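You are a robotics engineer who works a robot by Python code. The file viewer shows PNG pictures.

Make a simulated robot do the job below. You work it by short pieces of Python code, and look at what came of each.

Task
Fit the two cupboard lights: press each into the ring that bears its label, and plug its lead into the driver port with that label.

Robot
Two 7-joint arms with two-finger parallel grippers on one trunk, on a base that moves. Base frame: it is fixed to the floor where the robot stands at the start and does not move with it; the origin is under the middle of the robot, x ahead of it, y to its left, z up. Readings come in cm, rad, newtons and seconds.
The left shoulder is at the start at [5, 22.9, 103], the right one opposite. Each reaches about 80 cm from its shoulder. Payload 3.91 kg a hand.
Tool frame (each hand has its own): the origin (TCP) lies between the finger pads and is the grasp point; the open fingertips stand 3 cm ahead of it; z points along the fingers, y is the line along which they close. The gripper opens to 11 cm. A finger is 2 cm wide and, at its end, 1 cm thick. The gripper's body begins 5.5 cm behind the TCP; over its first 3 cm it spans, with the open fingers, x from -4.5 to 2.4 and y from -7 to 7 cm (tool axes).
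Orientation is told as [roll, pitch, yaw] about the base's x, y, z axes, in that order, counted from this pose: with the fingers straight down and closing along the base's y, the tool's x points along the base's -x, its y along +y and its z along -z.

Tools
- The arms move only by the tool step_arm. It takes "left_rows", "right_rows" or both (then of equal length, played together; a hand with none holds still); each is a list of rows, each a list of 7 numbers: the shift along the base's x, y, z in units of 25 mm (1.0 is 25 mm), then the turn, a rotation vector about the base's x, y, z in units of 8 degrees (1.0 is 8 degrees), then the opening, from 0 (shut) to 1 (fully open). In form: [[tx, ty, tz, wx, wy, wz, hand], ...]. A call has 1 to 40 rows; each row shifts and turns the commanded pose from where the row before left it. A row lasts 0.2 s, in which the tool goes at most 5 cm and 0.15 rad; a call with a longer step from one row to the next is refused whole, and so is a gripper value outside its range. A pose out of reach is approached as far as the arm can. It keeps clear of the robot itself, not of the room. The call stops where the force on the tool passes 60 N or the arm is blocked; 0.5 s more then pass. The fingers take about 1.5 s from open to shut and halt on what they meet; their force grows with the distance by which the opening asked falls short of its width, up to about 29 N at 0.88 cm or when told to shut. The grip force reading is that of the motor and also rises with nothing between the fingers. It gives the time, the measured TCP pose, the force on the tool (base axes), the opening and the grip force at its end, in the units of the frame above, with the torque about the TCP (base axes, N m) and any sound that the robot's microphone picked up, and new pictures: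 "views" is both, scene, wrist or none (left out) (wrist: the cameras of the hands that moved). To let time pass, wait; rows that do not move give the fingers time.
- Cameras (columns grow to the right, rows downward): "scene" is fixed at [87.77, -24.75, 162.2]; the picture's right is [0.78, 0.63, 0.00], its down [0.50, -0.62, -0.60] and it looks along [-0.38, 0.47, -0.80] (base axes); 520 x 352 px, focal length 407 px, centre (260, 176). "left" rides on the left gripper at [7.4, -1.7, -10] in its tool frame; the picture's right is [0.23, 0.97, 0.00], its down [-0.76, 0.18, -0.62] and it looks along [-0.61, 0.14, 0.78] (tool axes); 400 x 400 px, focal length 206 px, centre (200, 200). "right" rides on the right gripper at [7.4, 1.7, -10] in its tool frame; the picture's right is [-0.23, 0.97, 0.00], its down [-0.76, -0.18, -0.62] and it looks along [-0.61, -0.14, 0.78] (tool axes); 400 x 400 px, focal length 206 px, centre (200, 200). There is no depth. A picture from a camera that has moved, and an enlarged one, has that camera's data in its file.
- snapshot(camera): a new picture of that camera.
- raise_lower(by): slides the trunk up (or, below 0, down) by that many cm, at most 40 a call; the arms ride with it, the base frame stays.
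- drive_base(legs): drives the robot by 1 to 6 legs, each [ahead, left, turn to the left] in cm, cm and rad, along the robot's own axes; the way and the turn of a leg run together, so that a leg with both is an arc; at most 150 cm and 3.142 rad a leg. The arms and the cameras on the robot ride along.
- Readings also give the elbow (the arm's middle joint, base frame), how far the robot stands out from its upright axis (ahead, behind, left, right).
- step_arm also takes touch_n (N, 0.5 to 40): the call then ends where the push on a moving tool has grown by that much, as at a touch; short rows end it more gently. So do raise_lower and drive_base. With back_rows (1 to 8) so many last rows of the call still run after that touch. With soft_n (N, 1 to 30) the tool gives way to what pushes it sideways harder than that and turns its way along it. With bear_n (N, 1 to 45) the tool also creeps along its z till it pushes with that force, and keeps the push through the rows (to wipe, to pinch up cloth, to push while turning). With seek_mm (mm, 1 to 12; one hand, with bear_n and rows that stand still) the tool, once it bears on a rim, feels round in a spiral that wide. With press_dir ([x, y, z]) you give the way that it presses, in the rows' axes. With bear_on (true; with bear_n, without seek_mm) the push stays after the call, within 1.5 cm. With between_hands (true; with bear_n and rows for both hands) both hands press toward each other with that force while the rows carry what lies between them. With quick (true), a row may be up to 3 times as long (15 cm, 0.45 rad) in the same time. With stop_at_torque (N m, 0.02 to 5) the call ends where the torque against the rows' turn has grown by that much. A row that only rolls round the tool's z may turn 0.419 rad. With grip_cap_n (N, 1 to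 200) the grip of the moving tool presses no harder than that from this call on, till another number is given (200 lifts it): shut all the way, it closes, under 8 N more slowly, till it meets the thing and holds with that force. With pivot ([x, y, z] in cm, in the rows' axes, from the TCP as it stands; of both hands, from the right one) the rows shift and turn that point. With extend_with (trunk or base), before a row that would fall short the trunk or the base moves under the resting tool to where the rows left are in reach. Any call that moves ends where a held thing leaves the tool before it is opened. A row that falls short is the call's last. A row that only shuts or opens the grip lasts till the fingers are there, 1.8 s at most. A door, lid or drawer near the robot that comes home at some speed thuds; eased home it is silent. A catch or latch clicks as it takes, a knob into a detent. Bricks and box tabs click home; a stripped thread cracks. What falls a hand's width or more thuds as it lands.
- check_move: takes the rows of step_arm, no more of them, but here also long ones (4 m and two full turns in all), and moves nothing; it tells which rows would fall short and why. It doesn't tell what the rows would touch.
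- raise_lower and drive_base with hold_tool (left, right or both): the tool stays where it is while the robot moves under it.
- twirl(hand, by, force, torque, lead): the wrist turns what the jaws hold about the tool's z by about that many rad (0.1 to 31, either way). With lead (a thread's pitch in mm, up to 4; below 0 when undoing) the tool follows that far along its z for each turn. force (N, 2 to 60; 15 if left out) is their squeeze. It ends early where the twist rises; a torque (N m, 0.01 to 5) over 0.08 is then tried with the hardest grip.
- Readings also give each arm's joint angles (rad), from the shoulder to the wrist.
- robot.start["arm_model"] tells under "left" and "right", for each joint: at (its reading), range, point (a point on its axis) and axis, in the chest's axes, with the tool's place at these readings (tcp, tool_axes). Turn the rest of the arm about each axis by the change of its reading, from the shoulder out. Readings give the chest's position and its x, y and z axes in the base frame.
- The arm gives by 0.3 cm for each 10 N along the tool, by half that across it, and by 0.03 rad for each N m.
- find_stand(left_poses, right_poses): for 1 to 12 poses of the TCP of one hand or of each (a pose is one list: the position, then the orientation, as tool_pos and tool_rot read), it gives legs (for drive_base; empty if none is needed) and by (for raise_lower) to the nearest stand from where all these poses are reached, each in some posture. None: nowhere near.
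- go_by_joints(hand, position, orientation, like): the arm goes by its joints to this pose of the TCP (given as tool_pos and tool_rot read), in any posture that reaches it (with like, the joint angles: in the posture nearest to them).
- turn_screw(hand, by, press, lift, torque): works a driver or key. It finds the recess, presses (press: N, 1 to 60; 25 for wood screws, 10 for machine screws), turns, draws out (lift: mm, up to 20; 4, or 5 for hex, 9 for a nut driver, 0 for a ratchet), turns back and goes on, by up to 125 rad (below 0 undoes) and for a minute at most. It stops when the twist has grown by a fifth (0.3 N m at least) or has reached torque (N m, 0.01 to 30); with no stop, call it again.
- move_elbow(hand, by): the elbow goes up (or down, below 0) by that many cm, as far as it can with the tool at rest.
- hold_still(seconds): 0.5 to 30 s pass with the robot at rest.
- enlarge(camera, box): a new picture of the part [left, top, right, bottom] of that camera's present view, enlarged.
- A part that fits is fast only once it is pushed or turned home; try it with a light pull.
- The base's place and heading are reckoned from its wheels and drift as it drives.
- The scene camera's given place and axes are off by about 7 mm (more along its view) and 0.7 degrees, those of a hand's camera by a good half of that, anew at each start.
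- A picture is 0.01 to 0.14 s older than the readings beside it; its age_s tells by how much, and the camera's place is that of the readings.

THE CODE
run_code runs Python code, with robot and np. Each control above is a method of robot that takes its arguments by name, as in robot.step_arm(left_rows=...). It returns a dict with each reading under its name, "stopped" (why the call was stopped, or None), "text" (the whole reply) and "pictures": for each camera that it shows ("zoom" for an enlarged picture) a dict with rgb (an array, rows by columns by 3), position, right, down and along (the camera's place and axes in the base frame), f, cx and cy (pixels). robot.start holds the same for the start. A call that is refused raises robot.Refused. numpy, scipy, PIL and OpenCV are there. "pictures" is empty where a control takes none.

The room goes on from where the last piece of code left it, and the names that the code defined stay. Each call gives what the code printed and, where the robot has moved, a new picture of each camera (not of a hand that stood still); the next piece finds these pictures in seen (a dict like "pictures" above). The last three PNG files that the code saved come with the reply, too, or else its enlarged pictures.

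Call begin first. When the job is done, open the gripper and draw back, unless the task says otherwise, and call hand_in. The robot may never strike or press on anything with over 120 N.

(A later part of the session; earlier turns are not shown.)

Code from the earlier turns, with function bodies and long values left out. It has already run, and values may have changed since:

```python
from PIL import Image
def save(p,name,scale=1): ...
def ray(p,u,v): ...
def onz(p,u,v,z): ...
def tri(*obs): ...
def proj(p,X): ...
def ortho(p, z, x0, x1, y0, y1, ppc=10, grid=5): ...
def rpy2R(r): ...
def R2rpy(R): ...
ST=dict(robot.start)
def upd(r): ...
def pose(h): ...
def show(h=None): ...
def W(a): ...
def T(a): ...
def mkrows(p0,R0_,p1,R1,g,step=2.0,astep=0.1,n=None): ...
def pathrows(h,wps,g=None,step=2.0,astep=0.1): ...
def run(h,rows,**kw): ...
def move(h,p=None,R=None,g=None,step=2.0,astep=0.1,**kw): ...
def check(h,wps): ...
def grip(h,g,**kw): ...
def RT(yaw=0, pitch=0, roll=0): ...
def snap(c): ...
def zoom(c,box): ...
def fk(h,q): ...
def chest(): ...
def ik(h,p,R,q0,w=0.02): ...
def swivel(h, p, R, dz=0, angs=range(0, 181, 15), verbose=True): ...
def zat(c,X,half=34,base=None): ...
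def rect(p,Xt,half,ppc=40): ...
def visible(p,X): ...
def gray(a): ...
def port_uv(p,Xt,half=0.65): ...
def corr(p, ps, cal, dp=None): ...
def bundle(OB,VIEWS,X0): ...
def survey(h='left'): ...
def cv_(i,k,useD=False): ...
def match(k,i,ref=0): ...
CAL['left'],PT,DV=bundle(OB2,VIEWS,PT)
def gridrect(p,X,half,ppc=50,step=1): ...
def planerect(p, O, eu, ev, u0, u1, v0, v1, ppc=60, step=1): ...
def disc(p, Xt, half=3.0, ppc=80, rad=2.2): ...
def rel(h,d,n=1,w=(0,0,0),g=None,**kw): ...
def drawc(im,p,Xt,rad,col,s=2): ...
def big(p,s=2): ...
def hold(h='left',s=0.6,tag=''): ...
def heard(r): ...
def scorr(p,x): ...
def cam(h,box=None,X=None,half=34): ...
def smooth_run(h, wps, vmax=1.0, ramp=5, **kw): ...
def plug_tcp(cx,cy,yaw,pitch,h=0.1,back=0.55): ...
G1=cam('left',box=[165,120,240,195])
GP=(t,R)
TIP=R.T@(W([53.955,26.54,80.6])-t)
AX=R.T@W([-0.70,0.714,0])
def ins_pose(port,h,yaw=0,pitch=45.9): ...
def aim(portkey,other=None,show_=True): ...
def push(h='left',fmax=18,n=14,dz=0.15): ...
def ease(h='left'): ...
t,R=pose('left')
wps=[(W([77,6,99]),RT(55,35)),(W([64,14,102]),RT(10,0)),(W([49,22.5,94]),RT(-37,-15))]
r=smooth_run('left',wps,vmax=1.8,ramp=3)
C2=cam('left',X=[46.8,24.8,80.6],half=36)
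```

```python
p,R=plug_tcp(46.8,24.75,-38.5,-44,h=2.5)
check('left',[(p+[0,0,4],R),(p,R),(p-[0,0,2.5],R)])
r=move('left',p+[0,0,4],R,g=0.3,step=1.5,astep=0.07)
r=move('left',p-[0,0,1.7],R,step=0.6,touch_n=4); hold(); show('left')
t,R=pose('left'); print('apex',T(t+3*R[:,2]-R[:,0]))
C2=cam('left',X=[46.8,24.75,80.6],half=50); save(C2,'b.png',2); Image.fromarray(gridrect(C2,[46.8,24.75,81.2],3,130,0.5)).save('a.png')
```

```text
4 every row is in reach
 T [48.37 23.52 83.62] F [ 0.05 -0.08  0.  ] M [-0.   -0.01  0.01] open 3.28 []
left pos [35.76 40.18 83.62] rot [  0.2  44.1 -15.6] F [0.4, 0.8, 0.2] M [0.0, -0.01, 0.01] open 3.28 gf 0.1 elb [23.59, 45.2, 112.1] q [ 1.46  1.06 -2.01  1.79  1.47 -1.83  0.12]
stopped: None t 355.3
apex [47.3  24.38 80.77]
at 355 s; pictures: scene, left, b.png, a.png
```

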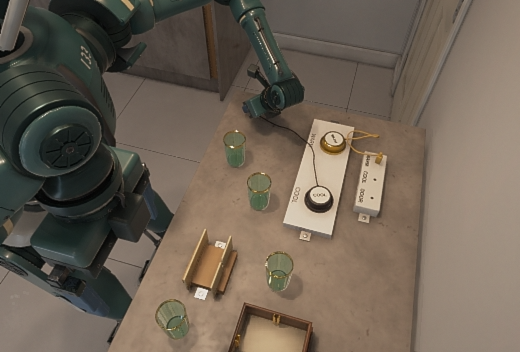

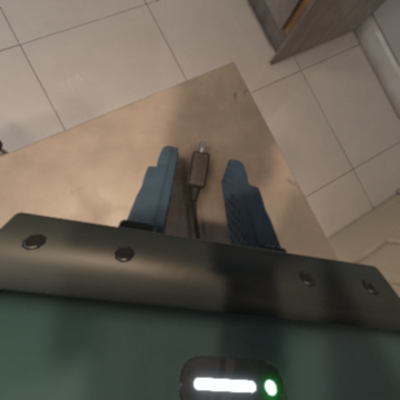

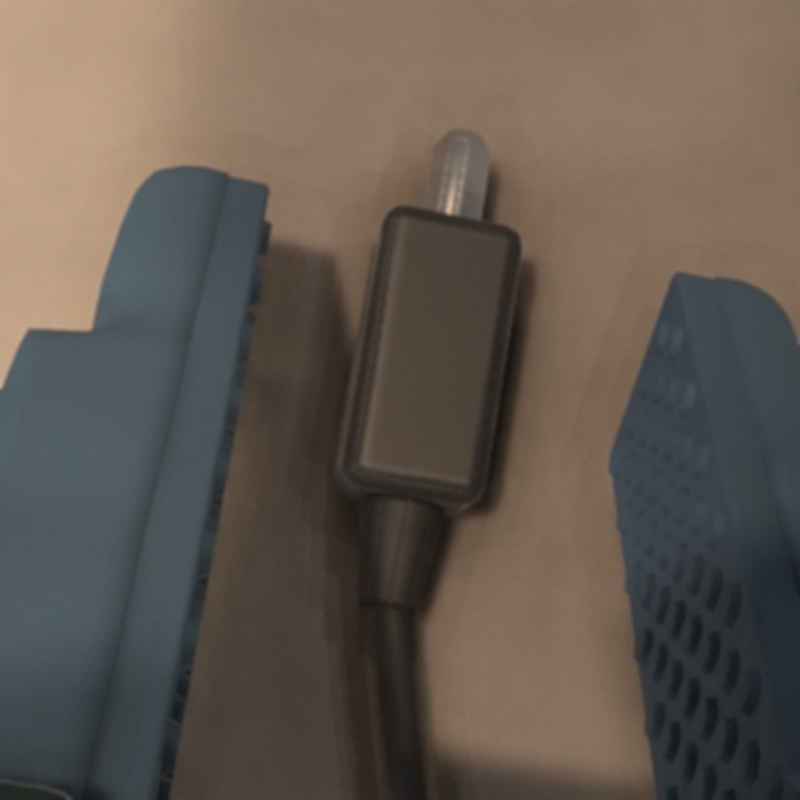

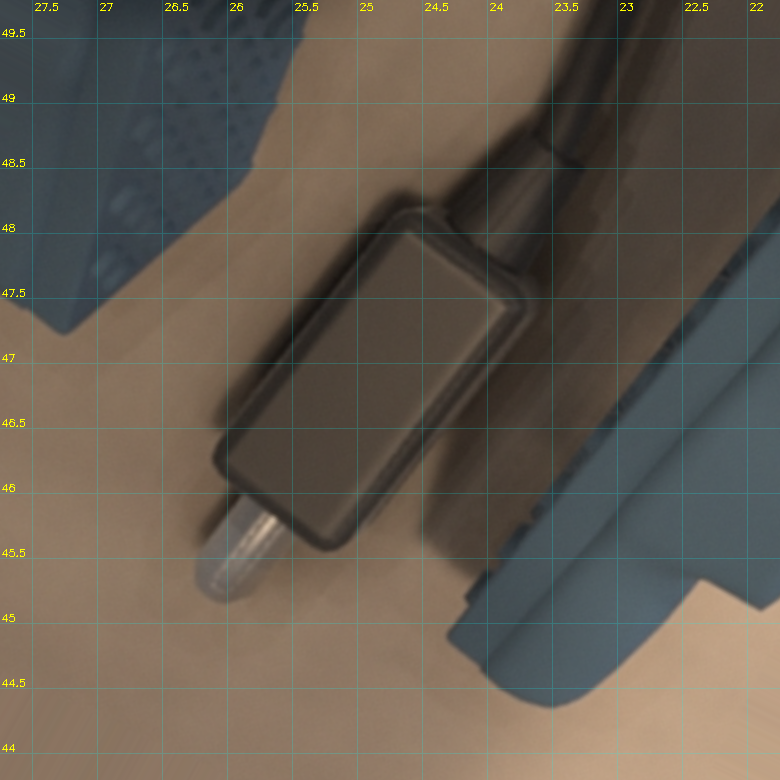

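```python
r=rel('left',[0,0.12,-0.15],1)
r=rel('left',[0,0,-1.0],12,touch_n=2.5); r=hold(tag='touch'); t,R=pose('left'); print('apex',T(t+3*R[:,2]-R[:,0]))
r=rel('left',[0,0,0.12],1)
r=grip('left',0.16); r=grip('left',0.0); hold(); t,R=pose('left')
G1w,GPw,TIPw,AXw=G1,GP,TIP.copy(),AX.copy()
G1c=cam('left',box=[165,120,240,195]); save(G1c,'a.png',2); GPc=(t,R); print(T(t),np.degrees(ST['left_tool_rot']))
r=rel('left',[0.5,-0.4,4],8); hold()
G2=cam('left',box=[165,120,240,195]); save(G2,'c.png',2)
```

```text
STOP stopped in row 11 (left hand): the force on the tool changed by as much as was asked; the commanded pose now lies on the row's line, as far along as the tool got
touch T [48.41 23.77 82.75] F [-0.44 -0.06  0.31] M [-0.02 -0.    0.04] open 3.28 []
apex [47.34 24.62 79.9 ]
 T [48.44 23.54 83.06] F [ 0.25 -0.06  0.16] M [-0.04  0.01 -0.01] open 1.16 []
[48.44 23.54 83.06] [  0.17  44.06 -15.64]
 T [48.85 23.45 87.02] F [ 0.37 -0.22 -0.49] M [0. 0. 0.] open 1.16 []
at 364 s; pictures: scene, left, a.png, c.png
```

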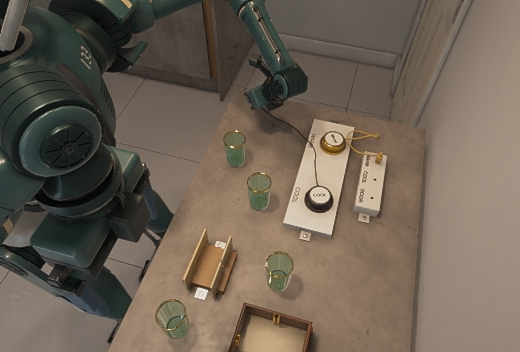

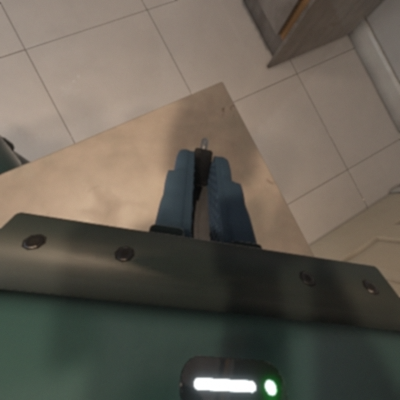

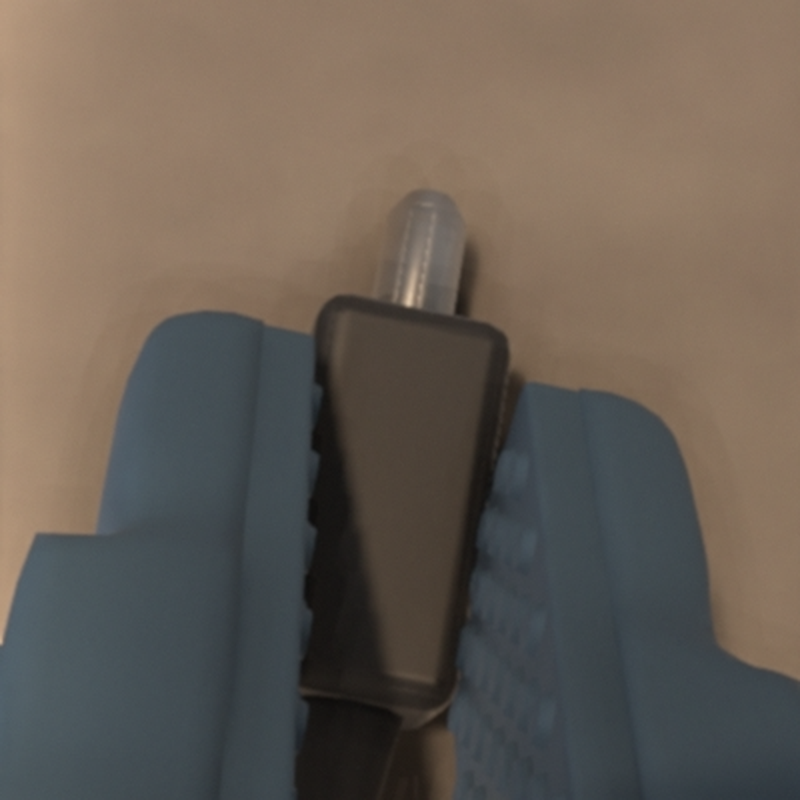

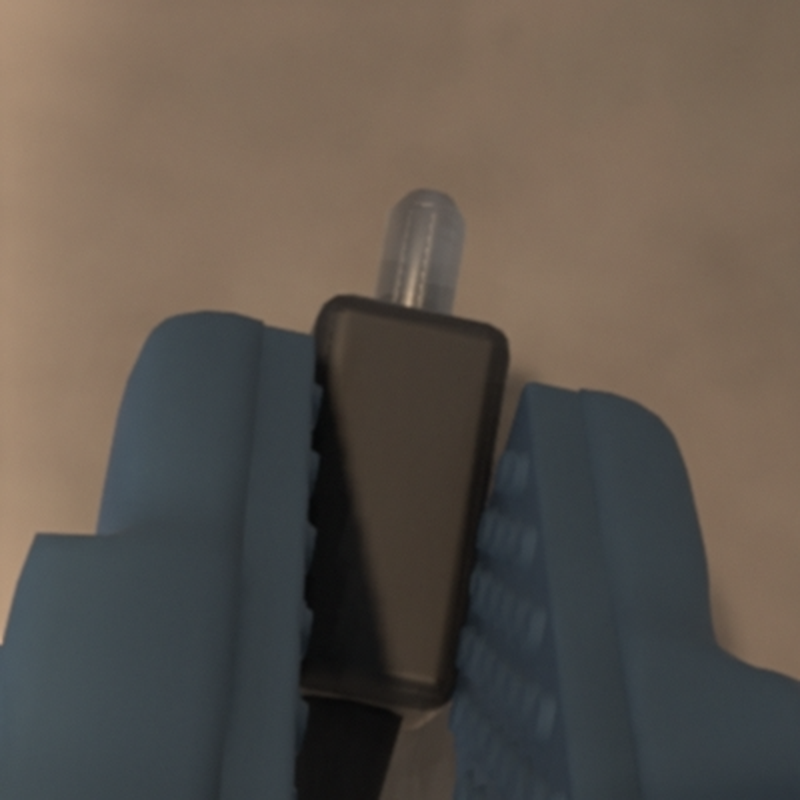

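```python
TIP=TIPw-0.2*AXw; TIP[1]=0.04
PC=PT['pC']
wps=[(W([56,19,96]),RT(-30,-30)),(W([66,11,103]),RT(0,0)),(W([74,5,105]),RT(40,30)),ins_pose(PC+[-3,-5,0],18,yaw=70)]
check('left',wps+[ins_pose(PC+[0,-4,0],8,yaw=70),ins_pose(PC,-1,yaw=70)])
r=smooth_run('left',wps,vmax=1.3,ramp=3,touch_n=3); heard(r); hold(); show('left')
save(cam('scene',box=[260,80,440,240]),'c.png',2)
save(cam('left',box=[100,0,340,240]),'a.png',2)
```

```text
16 every row is in reach
 T [ 79.09   0.19 105.14] F [-0.07  0.29 -0.22] M [-0.03  0.03 -0.03] open 1.16 []
left pos [ 73.05  30.31 105.14] rot [  0.1 -45.8  92.1] F [0.5, -0.1, 0.3] M [-0.04, 0.02, -0.03] open 1.16 gf 28.7 elb [45.59, 27.45, 121.87] q [ 1.83  0.1  -1.96  1.01  1.27 -1.79  2.02]
stopped: None t 382.8
at 383 s; pictures: scene, left, c.png, a.png
```

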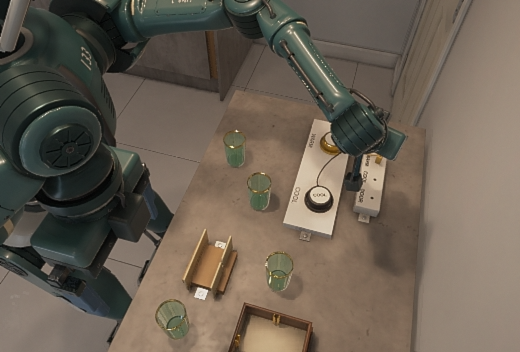

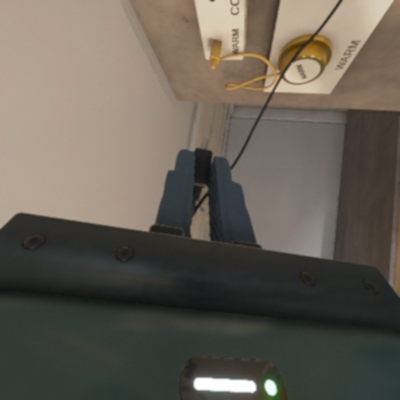

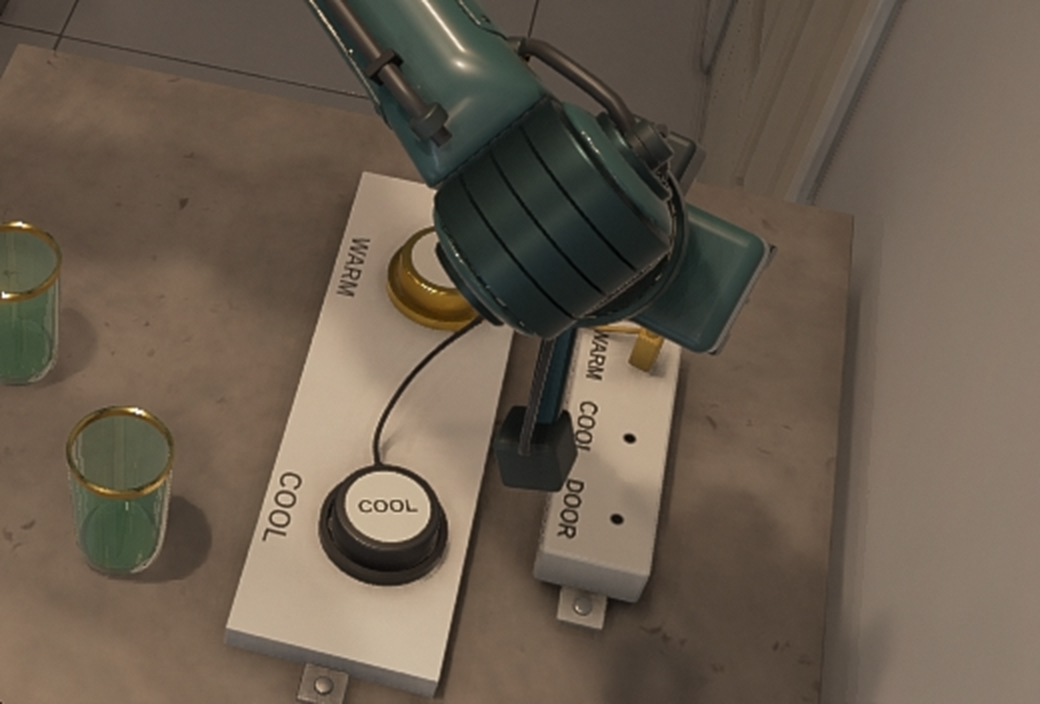

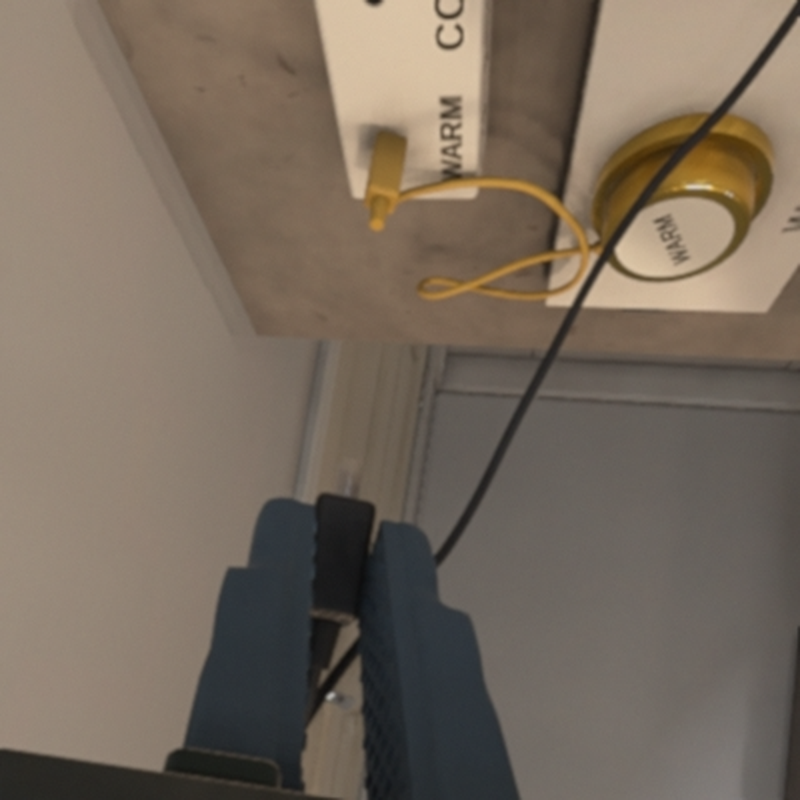

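```python
save(cam('left',box=[160,125,280,245]),'a.png',2)
print(T(pose('right')[0]))
check('right',[(W([60,-28,118]),RT(25,30))])
```

```text
[ 51.99 -40.31 122.09]
4 every row is in reach
at 383 s; pictures: scene, a.png
```

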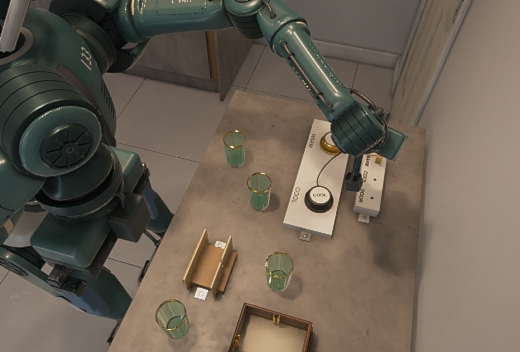

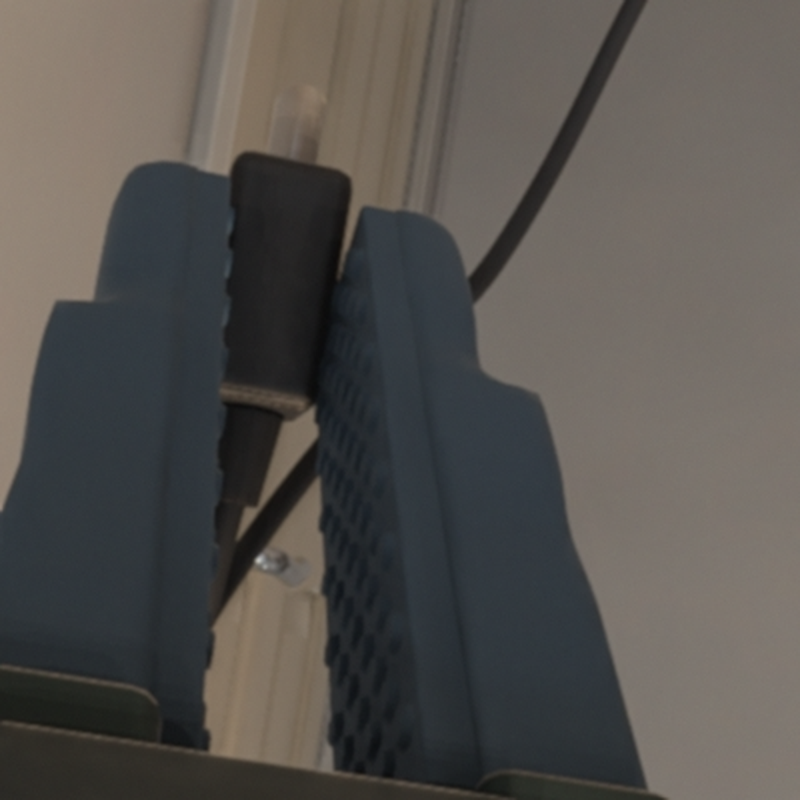

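```python
r=smooth_run('left',[ins_pose(PC+[0,-3,0],9,yaw=70)],vmax=0.7,ramp=3,touch_n=3); heard(r); hold()
save(cam('left',box=[140,20,400,280]),'b.png',2)
r=smooth_run('left',[ins_pose(PC,3,yaw=70)],vmax=0.5,ramp=3,touch_n=3); heard(r); hold(); show('left')
save(cam('scene',box=[280,100,440,250]),'c.png',2)
save(cam('left',box=[140,20,400,280]),'a.png',2)
```

```text
T [82.29  2.32 95.97] F [0.1  0.   0.06] M [-0.    0.02 -0.01] open 1.16 []
 T [82.15  5.51 89.95] F [ 0.33 -0.27 -0.03] M [-0.02  0.01  0.  ] open 1.16 []
left pos [73.85 36.4  89.95] rot [  0.2 -45.8  92.1] F [0.8, 0.3, -0.4] M [-0.02, 0.0, 0.0] open 1.16 gf 29.0 elb [46.53, 27.6, 113.2] q [ 1.53  0.1  -2.05  0.79  1.14 -1.51  2.02]
stopped: None t 392.5
at 393 s; pictures: scene, left, b.png, c.png, a.png
```

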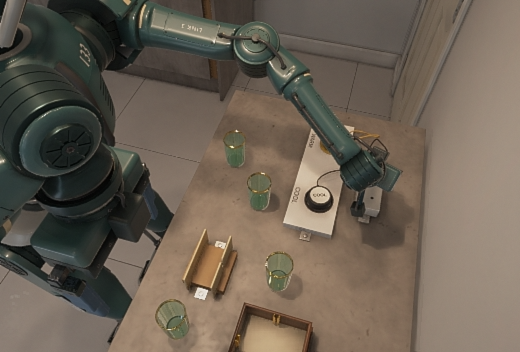

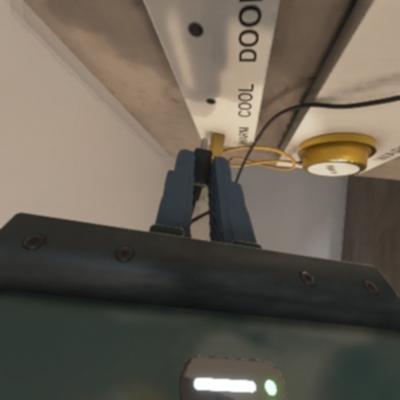

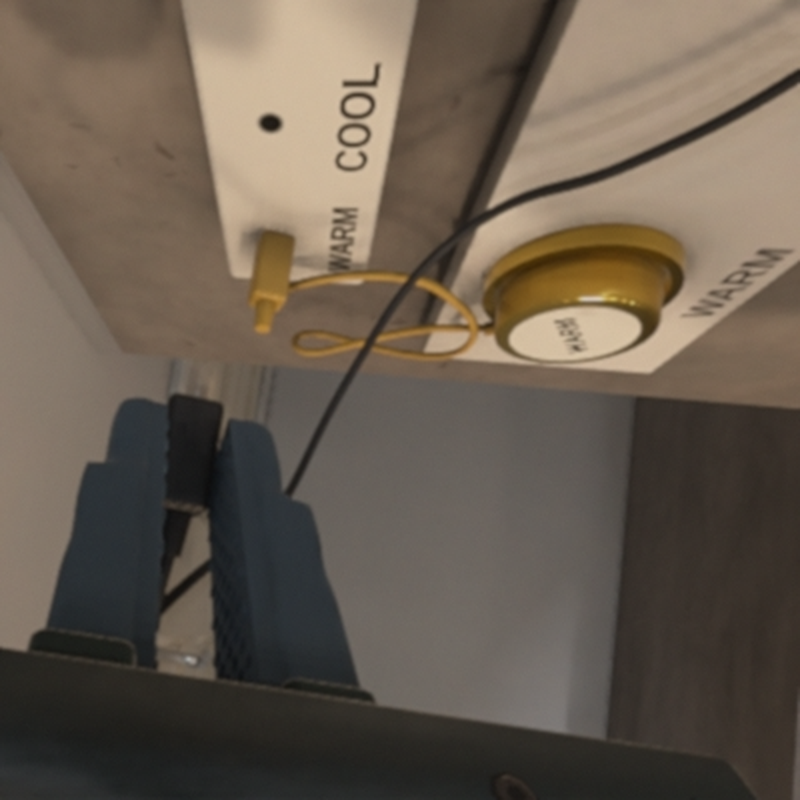

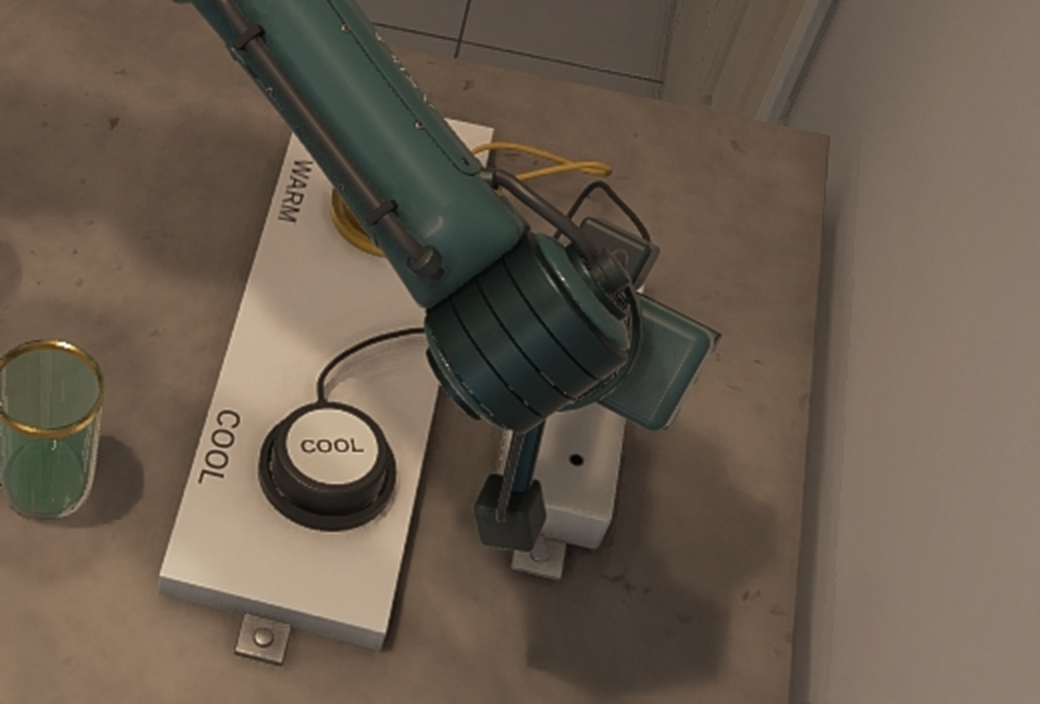

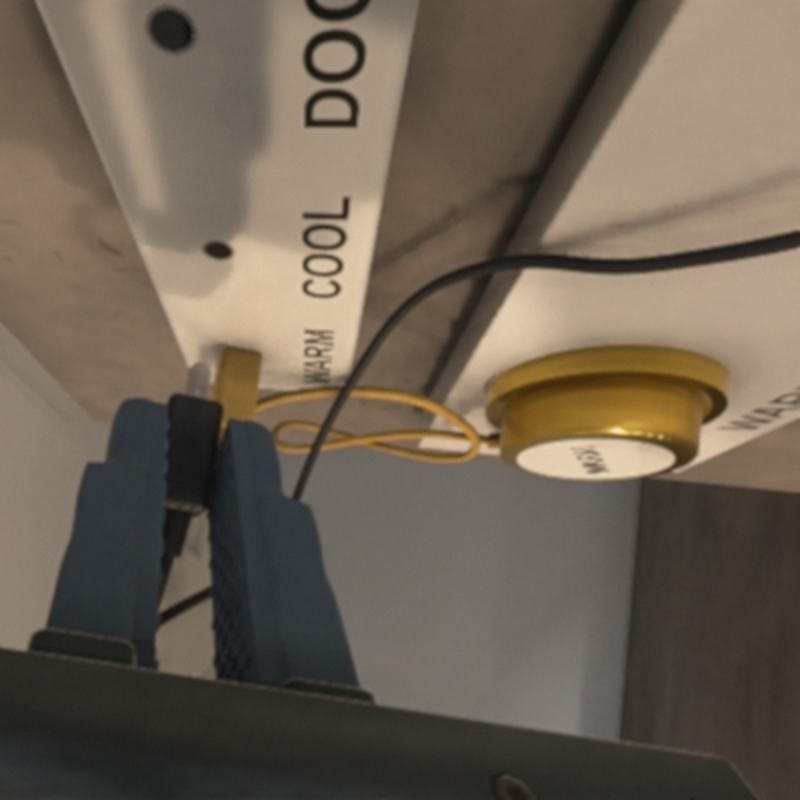

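```python
r=smooth_run('left',[ins_pose(PC,0.6,yaw=70)],vmax=0.3,ramp=2,touch_n=3); heard(r); hold()
P,tip=aim('pC','pD')
```

```text
T [82.26  5.27 87.72] F [0.24 0.28 0.12] M [-0.02  0.01 -0.01] open 1.16 []
port seen [82.93  7.62 83.07] dia 0.651 known [82.97  7.57 83.07] tip [83.02  7.5  83.74] axis [-0. -0. -1.]
other [82.84  2.16 83.07] spacing 5.467213080067384
at 395 s; pictures: scene, left, a.png
```

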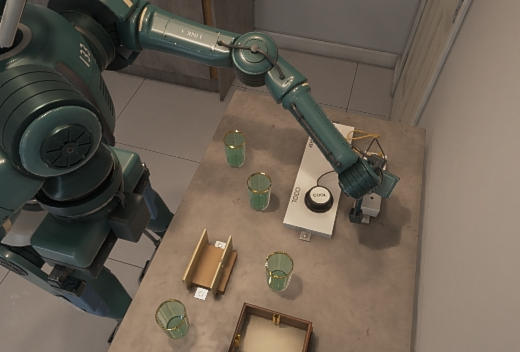

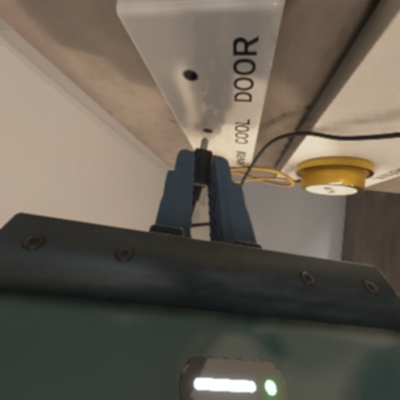

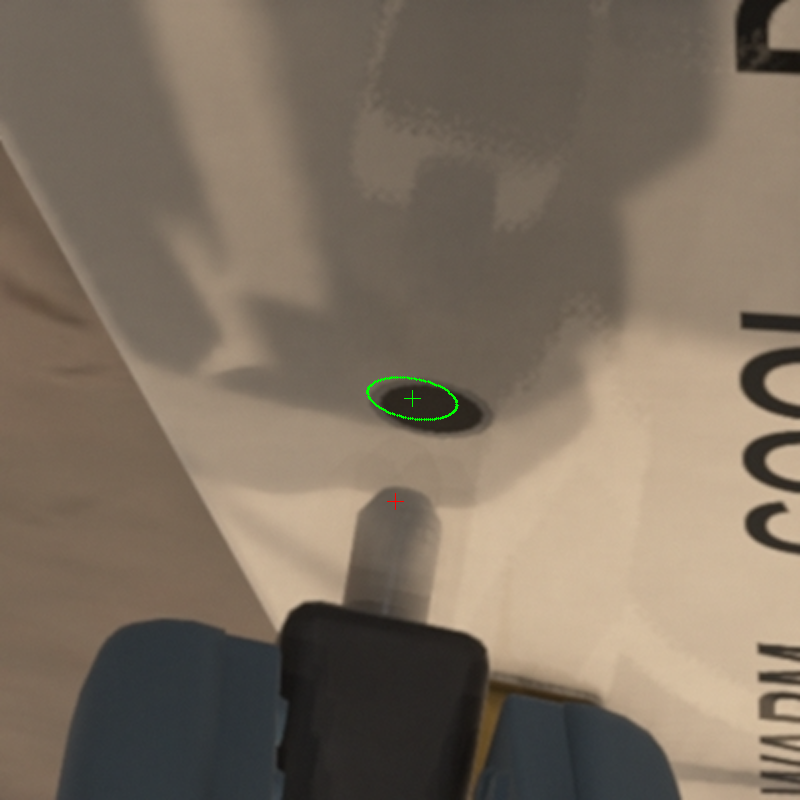

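```python
r=rel('left',[-0.08,0.14,-0.25],2); hold(); P,tip=aim('pC','pD')
r=rel('left',[0,0,-1.5],19,touch_n=5); heard(r); print(T(r['left_force'])); r=hold(); heard(r)
t,R=pose('left'); print('tip',T(t+R@TIP))
save(cam('left',box=[170,110,240,180]),'b.png',2)
```

```text
T [82.25  5.37 87.52] F [ 0.17 -0.21  0.2 ] M [-0.01 -0.02 -0.01] open 1.16 []
port seen [82.95  7.78 83.07] dia 0.665 known [82.97  7.57 83.07] tip [83.02  7.6  83.54] axis [-0. -0. -1.]
other [82.86  2.23 83.07] spacing 5.551717287319344
STOP stopped in row 11 (left hand): the force on the tool changed by as much as was asked; the commanded pose now lies on the row's line, as far along as the tool got
[ 0.59 -1.97 -0.6 ]
 T [82.13  5.38 86.99] F [ 0.92 -2.17  0.16] M [-0.08 -0.02 -0.05] open 1.16 []
tip [82.89  7.59 83.  ]
at 400 s; pictures: scene, left, a.png, b.png
```

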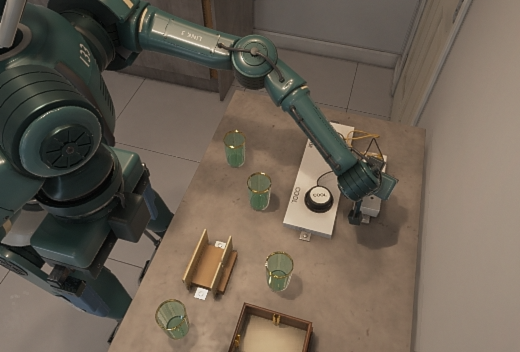

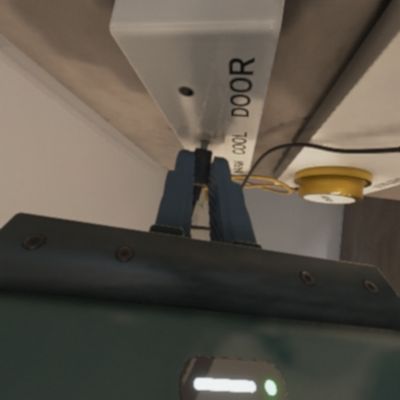

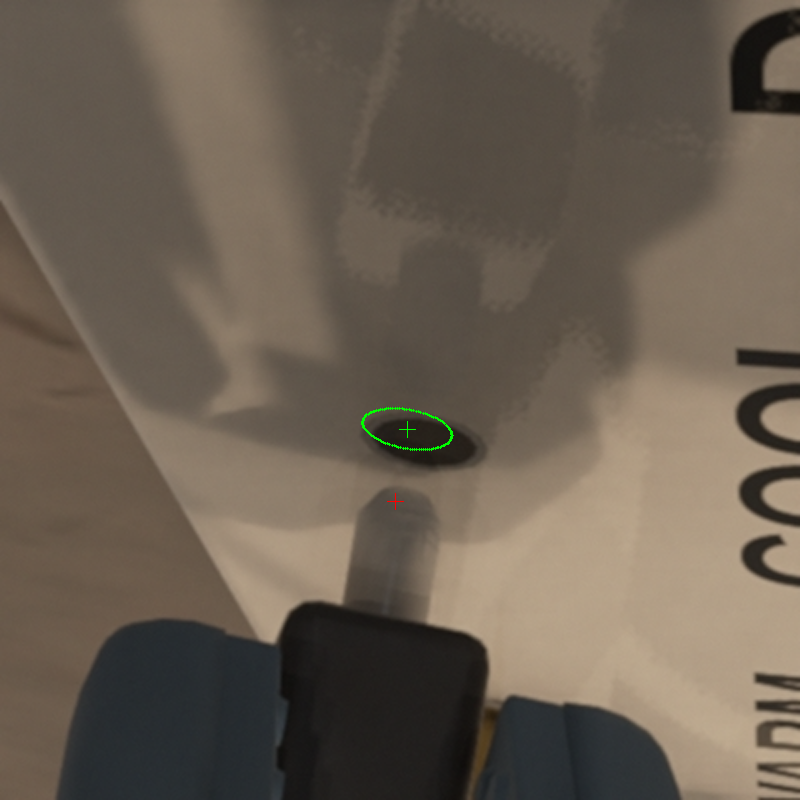

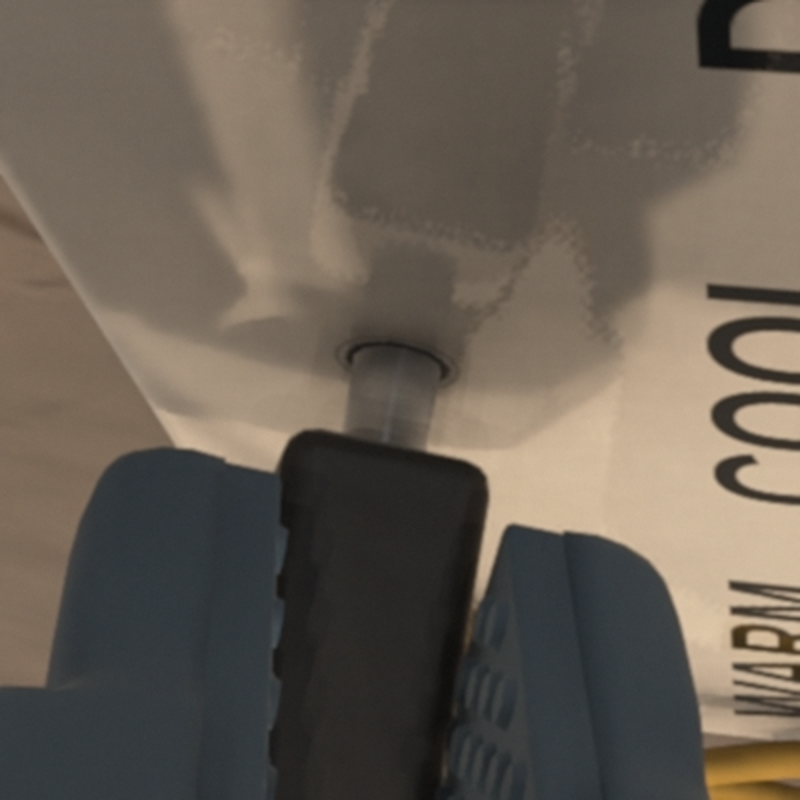

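```python
r=rel('left',[0.02,-0.05,0],1); hold()
push(fmax=17,n=16)
save(cam('left',box=[170,110,240,180]),'a.png',2)
```

```text
T [82.14  5.38 86.99] F [ 0.31 -1.86 -0.21] M [-0.05 -0.01  0.  ] open 1.16 []
0 tip [82.89  7.59 83.  ] F [-0.53 -0.73  3.37] M [ 0.05 -0.01  0.02]
1 tip [82.82  7.48 82.84] F [-0.14 -1.26  4.04] M [ 0.02 -0.02  0.01]
2 tip [82.81  7.49 82.82] F [-2.38 -1.64  5.14] M [ 0.05 -0.02  0.03]
3 tip [82.89  7.51 82.93] F [-0.9  -0.26  6.32] M [ 0.12 -0.02  0.02]
4 tip [82.87  7.57 82.73] F [-0.85 -1.02  7.64] M [ 0.12 -0.06  0.  ]
5 tip [82.84  7.51 82.82] F [-1.22 -0.07  9.32] M [ 0.25 -0.03  0.04]
    heard: snap
6 tip [82.93  7.55 82.49] F [0.62 0.6  7.84] M [ 0.22 -0.15  0.  ]
7 tip [82.96  7.44 82.31] F [-1.23  0.09  9.18] M [ 0.22 -0.02  0.07]
8 tip [82.95  7.44 82.31] F [-1.52 -0.07 10.27] M [ 0.28 -0.03  0.08]
9 tip [82.95  7.45 82.32] F [-2.31  0.09 13.46] M [0.31 0.04 0.04]
10 tip [82.97  7.45 82.32] F [-2.74 -0.6  15.57] M [ 0.33 -0.01  0.05]
11 tip [82.96  7.45 82.31] F [-3.7  -0.55 18.46] M [ 0.37 -0.    0.03]
at 412 s; pictures: scene, left, a.png
```

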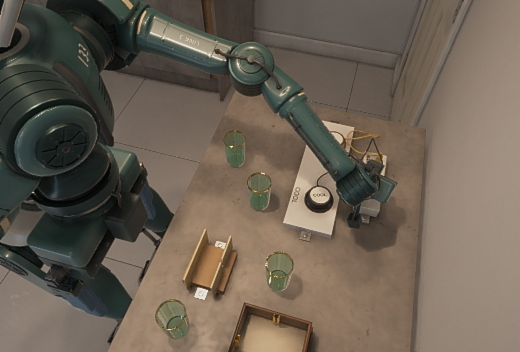

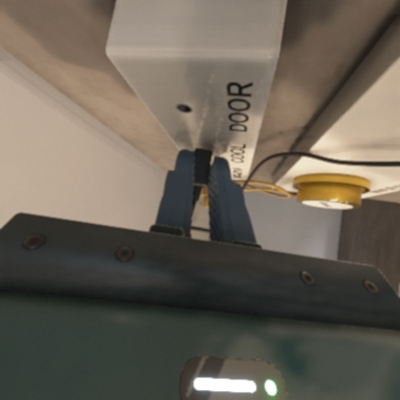

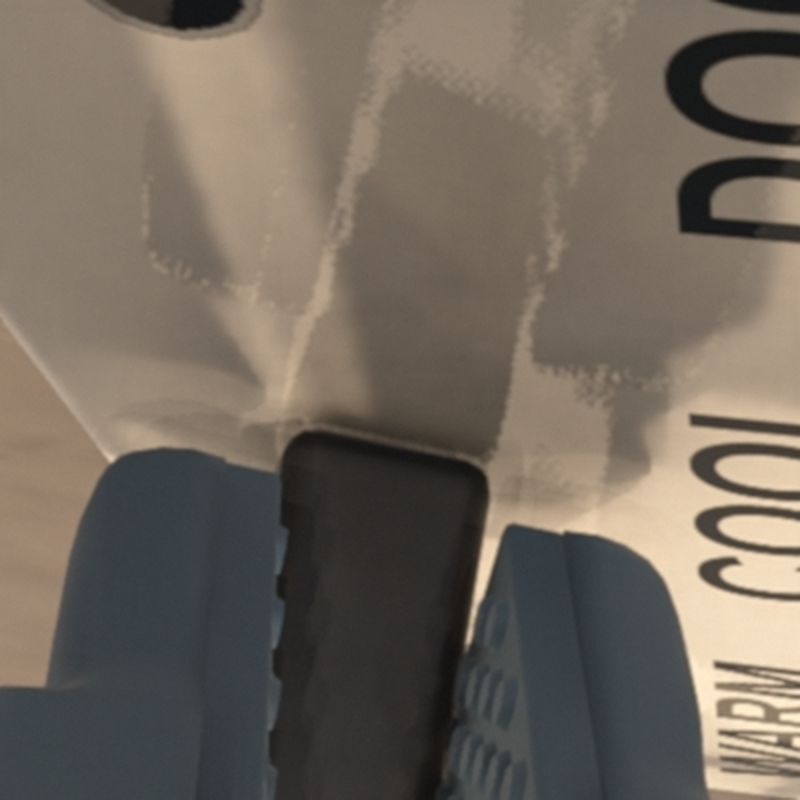

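```python
ease()
r=grip('left',0.26); heard(r); r=hold(tag='open'); heard(r)
t,R=pose('left')
r=move('left',t-6*R[:,2]+[0,0,0.7],None,step=0.5,touch_n=3); heard(r); r=hold(); heard(r)
save(cam('left',box=[140,40,330,230]),'b.png',2)
r=smooth_run('left',[(W([77,-4,100]),RT(60,35))],vmax=0.8,ramp=2,touch_n=3); heard(r); r=hold(); heard(r)
save(cam('left'),'a.png',2)
```

```text
ease T [82.16  5.15 86.24] F [ 0.06 -0.83 14.73] M [ 0.32 -0.06  0.01] open 1.16 []
ease T [82.16  5.16 86.25] F [ 1.1  -0.93 11.32] M [ 0.28 -0.11 -0.01] open 1.16 []
ease T [82.17  5.18 86.26] F [1.47 0.37 7.07] M [ 0.23 -0.15 -0.01] open 1.16 []
ease T [82.18  5.19 86.27] F [2.33 0.5  3.25] M [ 0.18 -0.11 -0.04] open 1.16 []
ease T [82.17  5.19 86.28] F [2.56 0.9  2.29] M [ 0.14 -0.1  -0.06] open 1.16 []
ease T [82.19  5.19 86.28] F [ 0.66 -0.15  2.53] M [ 0.11 -0.02 -0.02] open 1.16 []
open T [82.01  5.25 86.15] F [-0.14  0.1  -0.19] M [ 0.02 -0.02  0.01] open 2.88 []
 T [80.7   1.24 91.12] F [-0.21  0.02 -0.1 ] M [-0.02 -0.02  0.01] open 2.88 []
 T [76.96 -4.17 99.89] F [0.22 0.08 0.01] M [ 0.02 -0.01  0.01] open 2.88 []
at 428 s; pictures: scene, left, b.png, a.png
```

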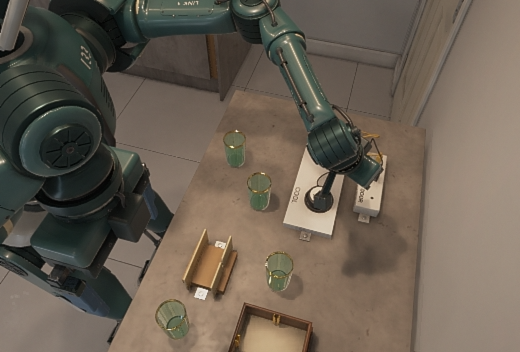

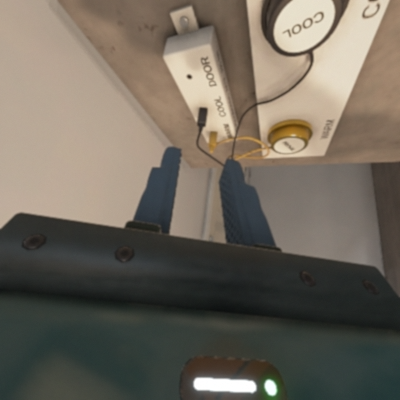

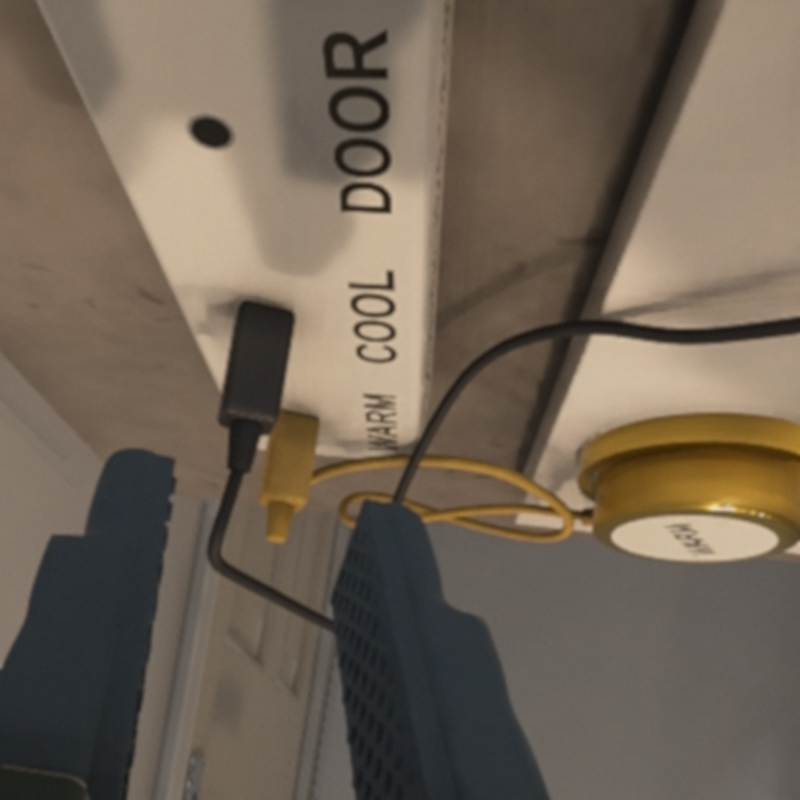

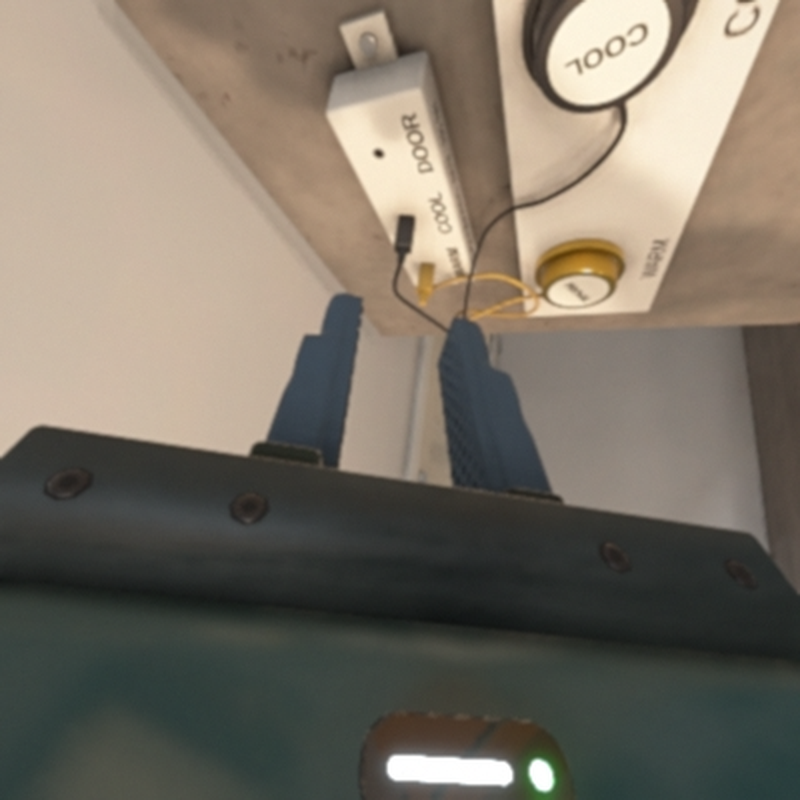

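```python
r=smooth_run('left',[(W([68,0,106]),RT(25,10)),(W([70,8,104]),RT(0,0))],vmax=1.5,ramp=3); heard(r)
r=grip('left',1.0); r=hold(s=1.0); heard(r)
base=cam('left'); 
for k,X in (('C',[71.15,-1.3,84.4]),('W',[71.4,16.75,84.4])):
    print(k,disc(cam('left',X=X,half=40),X))
save(cam('left',X=[81.5,10,84],half=50),'a.png',2)
r=smooth_run('left',[(W([50,18,114]),RT(0,0))],vmax=2,ramp=3); heard(r); r=hold(s=5); heard(r)
save(cam('scene',box=[220,60,420,230]),'b.png',2)
now=snap('scene')
Image.fromarray(np.hstack([big(robot.start['pictures']['scene'],1.5),big(now,1.5)])).save('c.png')
show()
```

```text
T [ 69.91   8.14 103.95] F [0.09 0.14 0.  ] M [0. 0. 0.] open 11.03 []
C (array([71.2 , -1.07, 84.4 ]), np.float64(4.388607718969215), 0.001360059654518153)
W (array([71.41, 16.8 , 84.4 ]), np.float64(4.38272265263196), 0.0010085037751549563)
 T [ 49.95  17.82 113.88] F [-0.02  0.06  0.04] M [ 0.01 -0.02  0.02] open 11.03 []
left pos [ 39.39  35.51 113.88] rot [ 0.2 -0.1 22.3] F [0.5, -1.0, 0.5] M [0.02, -0.01, 0.02] open 11.03 gf 0.1 elb [14.35, 45.05, 119.16] q [ 2.04  1.34 -1.45  2.07  1.97 -2.02  0.82]
right pos [ 63.51 -17.41 121.86] rot [-0.1  0.  22.3] F [0.5, -1.0, 0.4] M [0.0, 0.0, 0.02] open 11.01 gf 0.1 elb [58.3, -44.39, 128.99] q [ 2.36  0.94 -1.65  1.88 -0.94  1.94 -2.1 ]
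stopped: None t 442.9
at 443 s; pictures: scene, left, a.png, b.png, c.png
```

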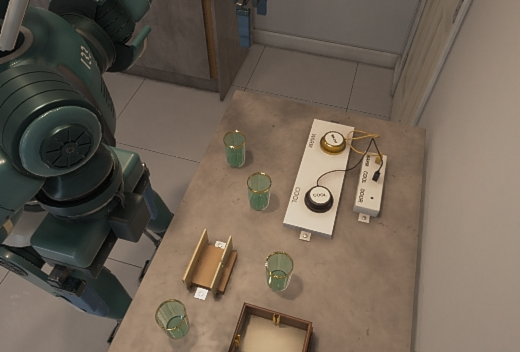

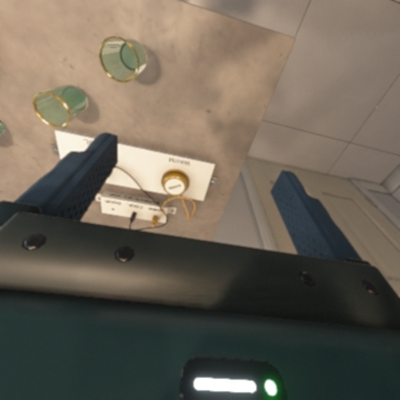

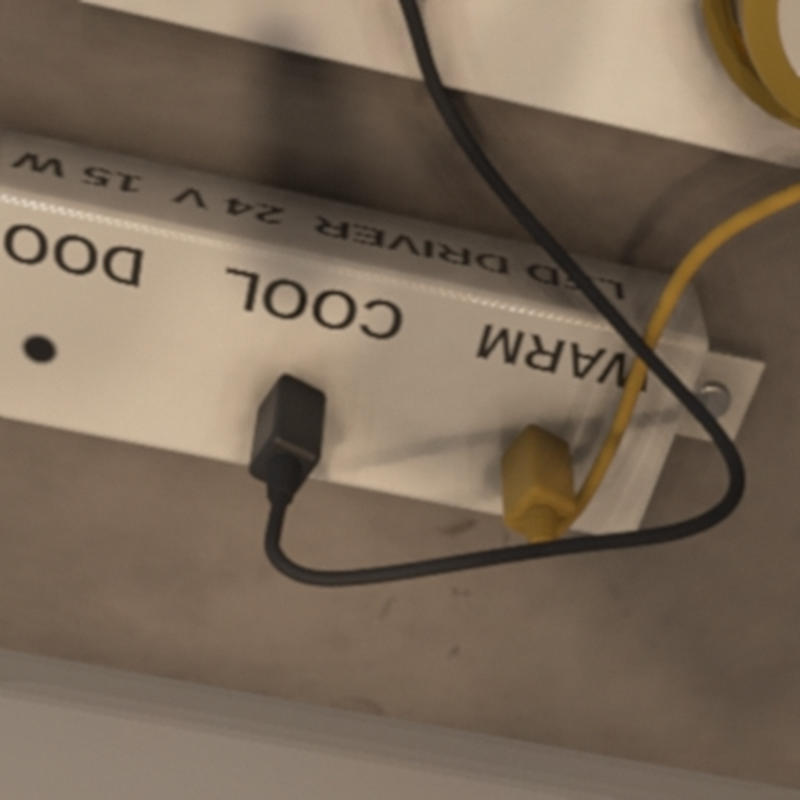

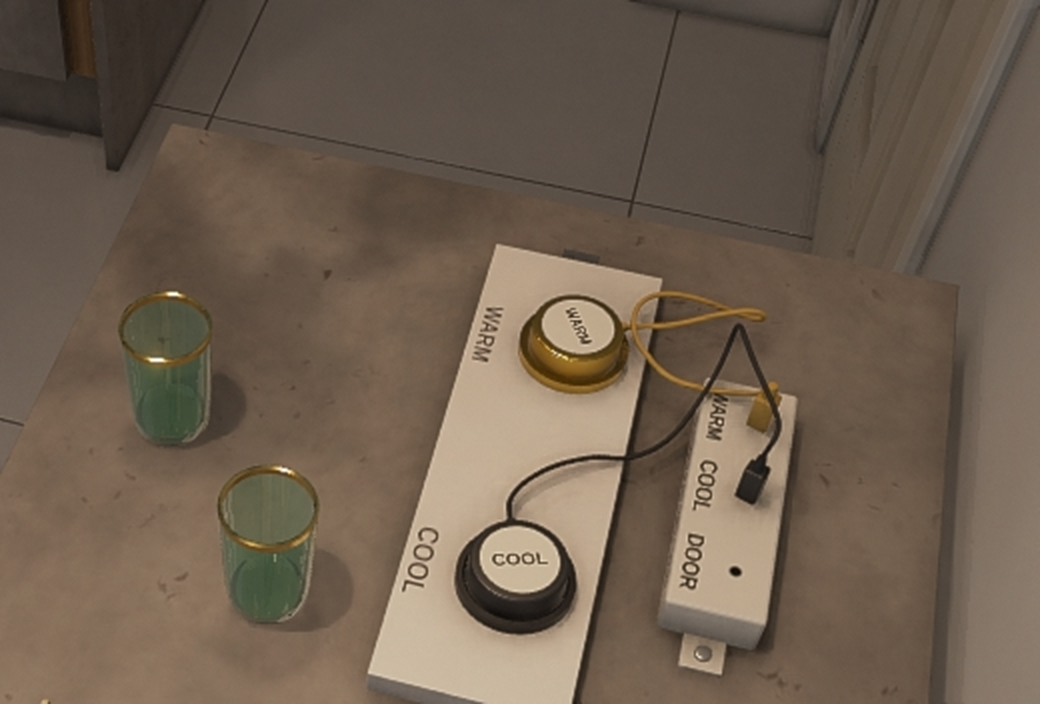

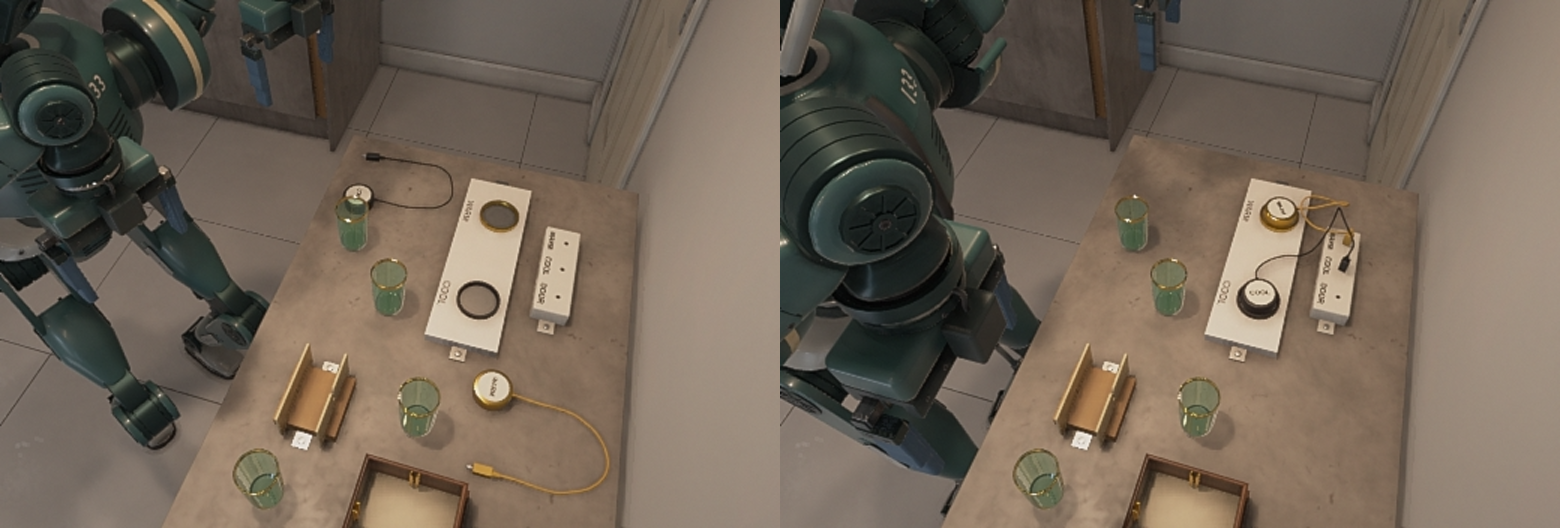

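Request:
hand_in()

```text
Handed in.
```

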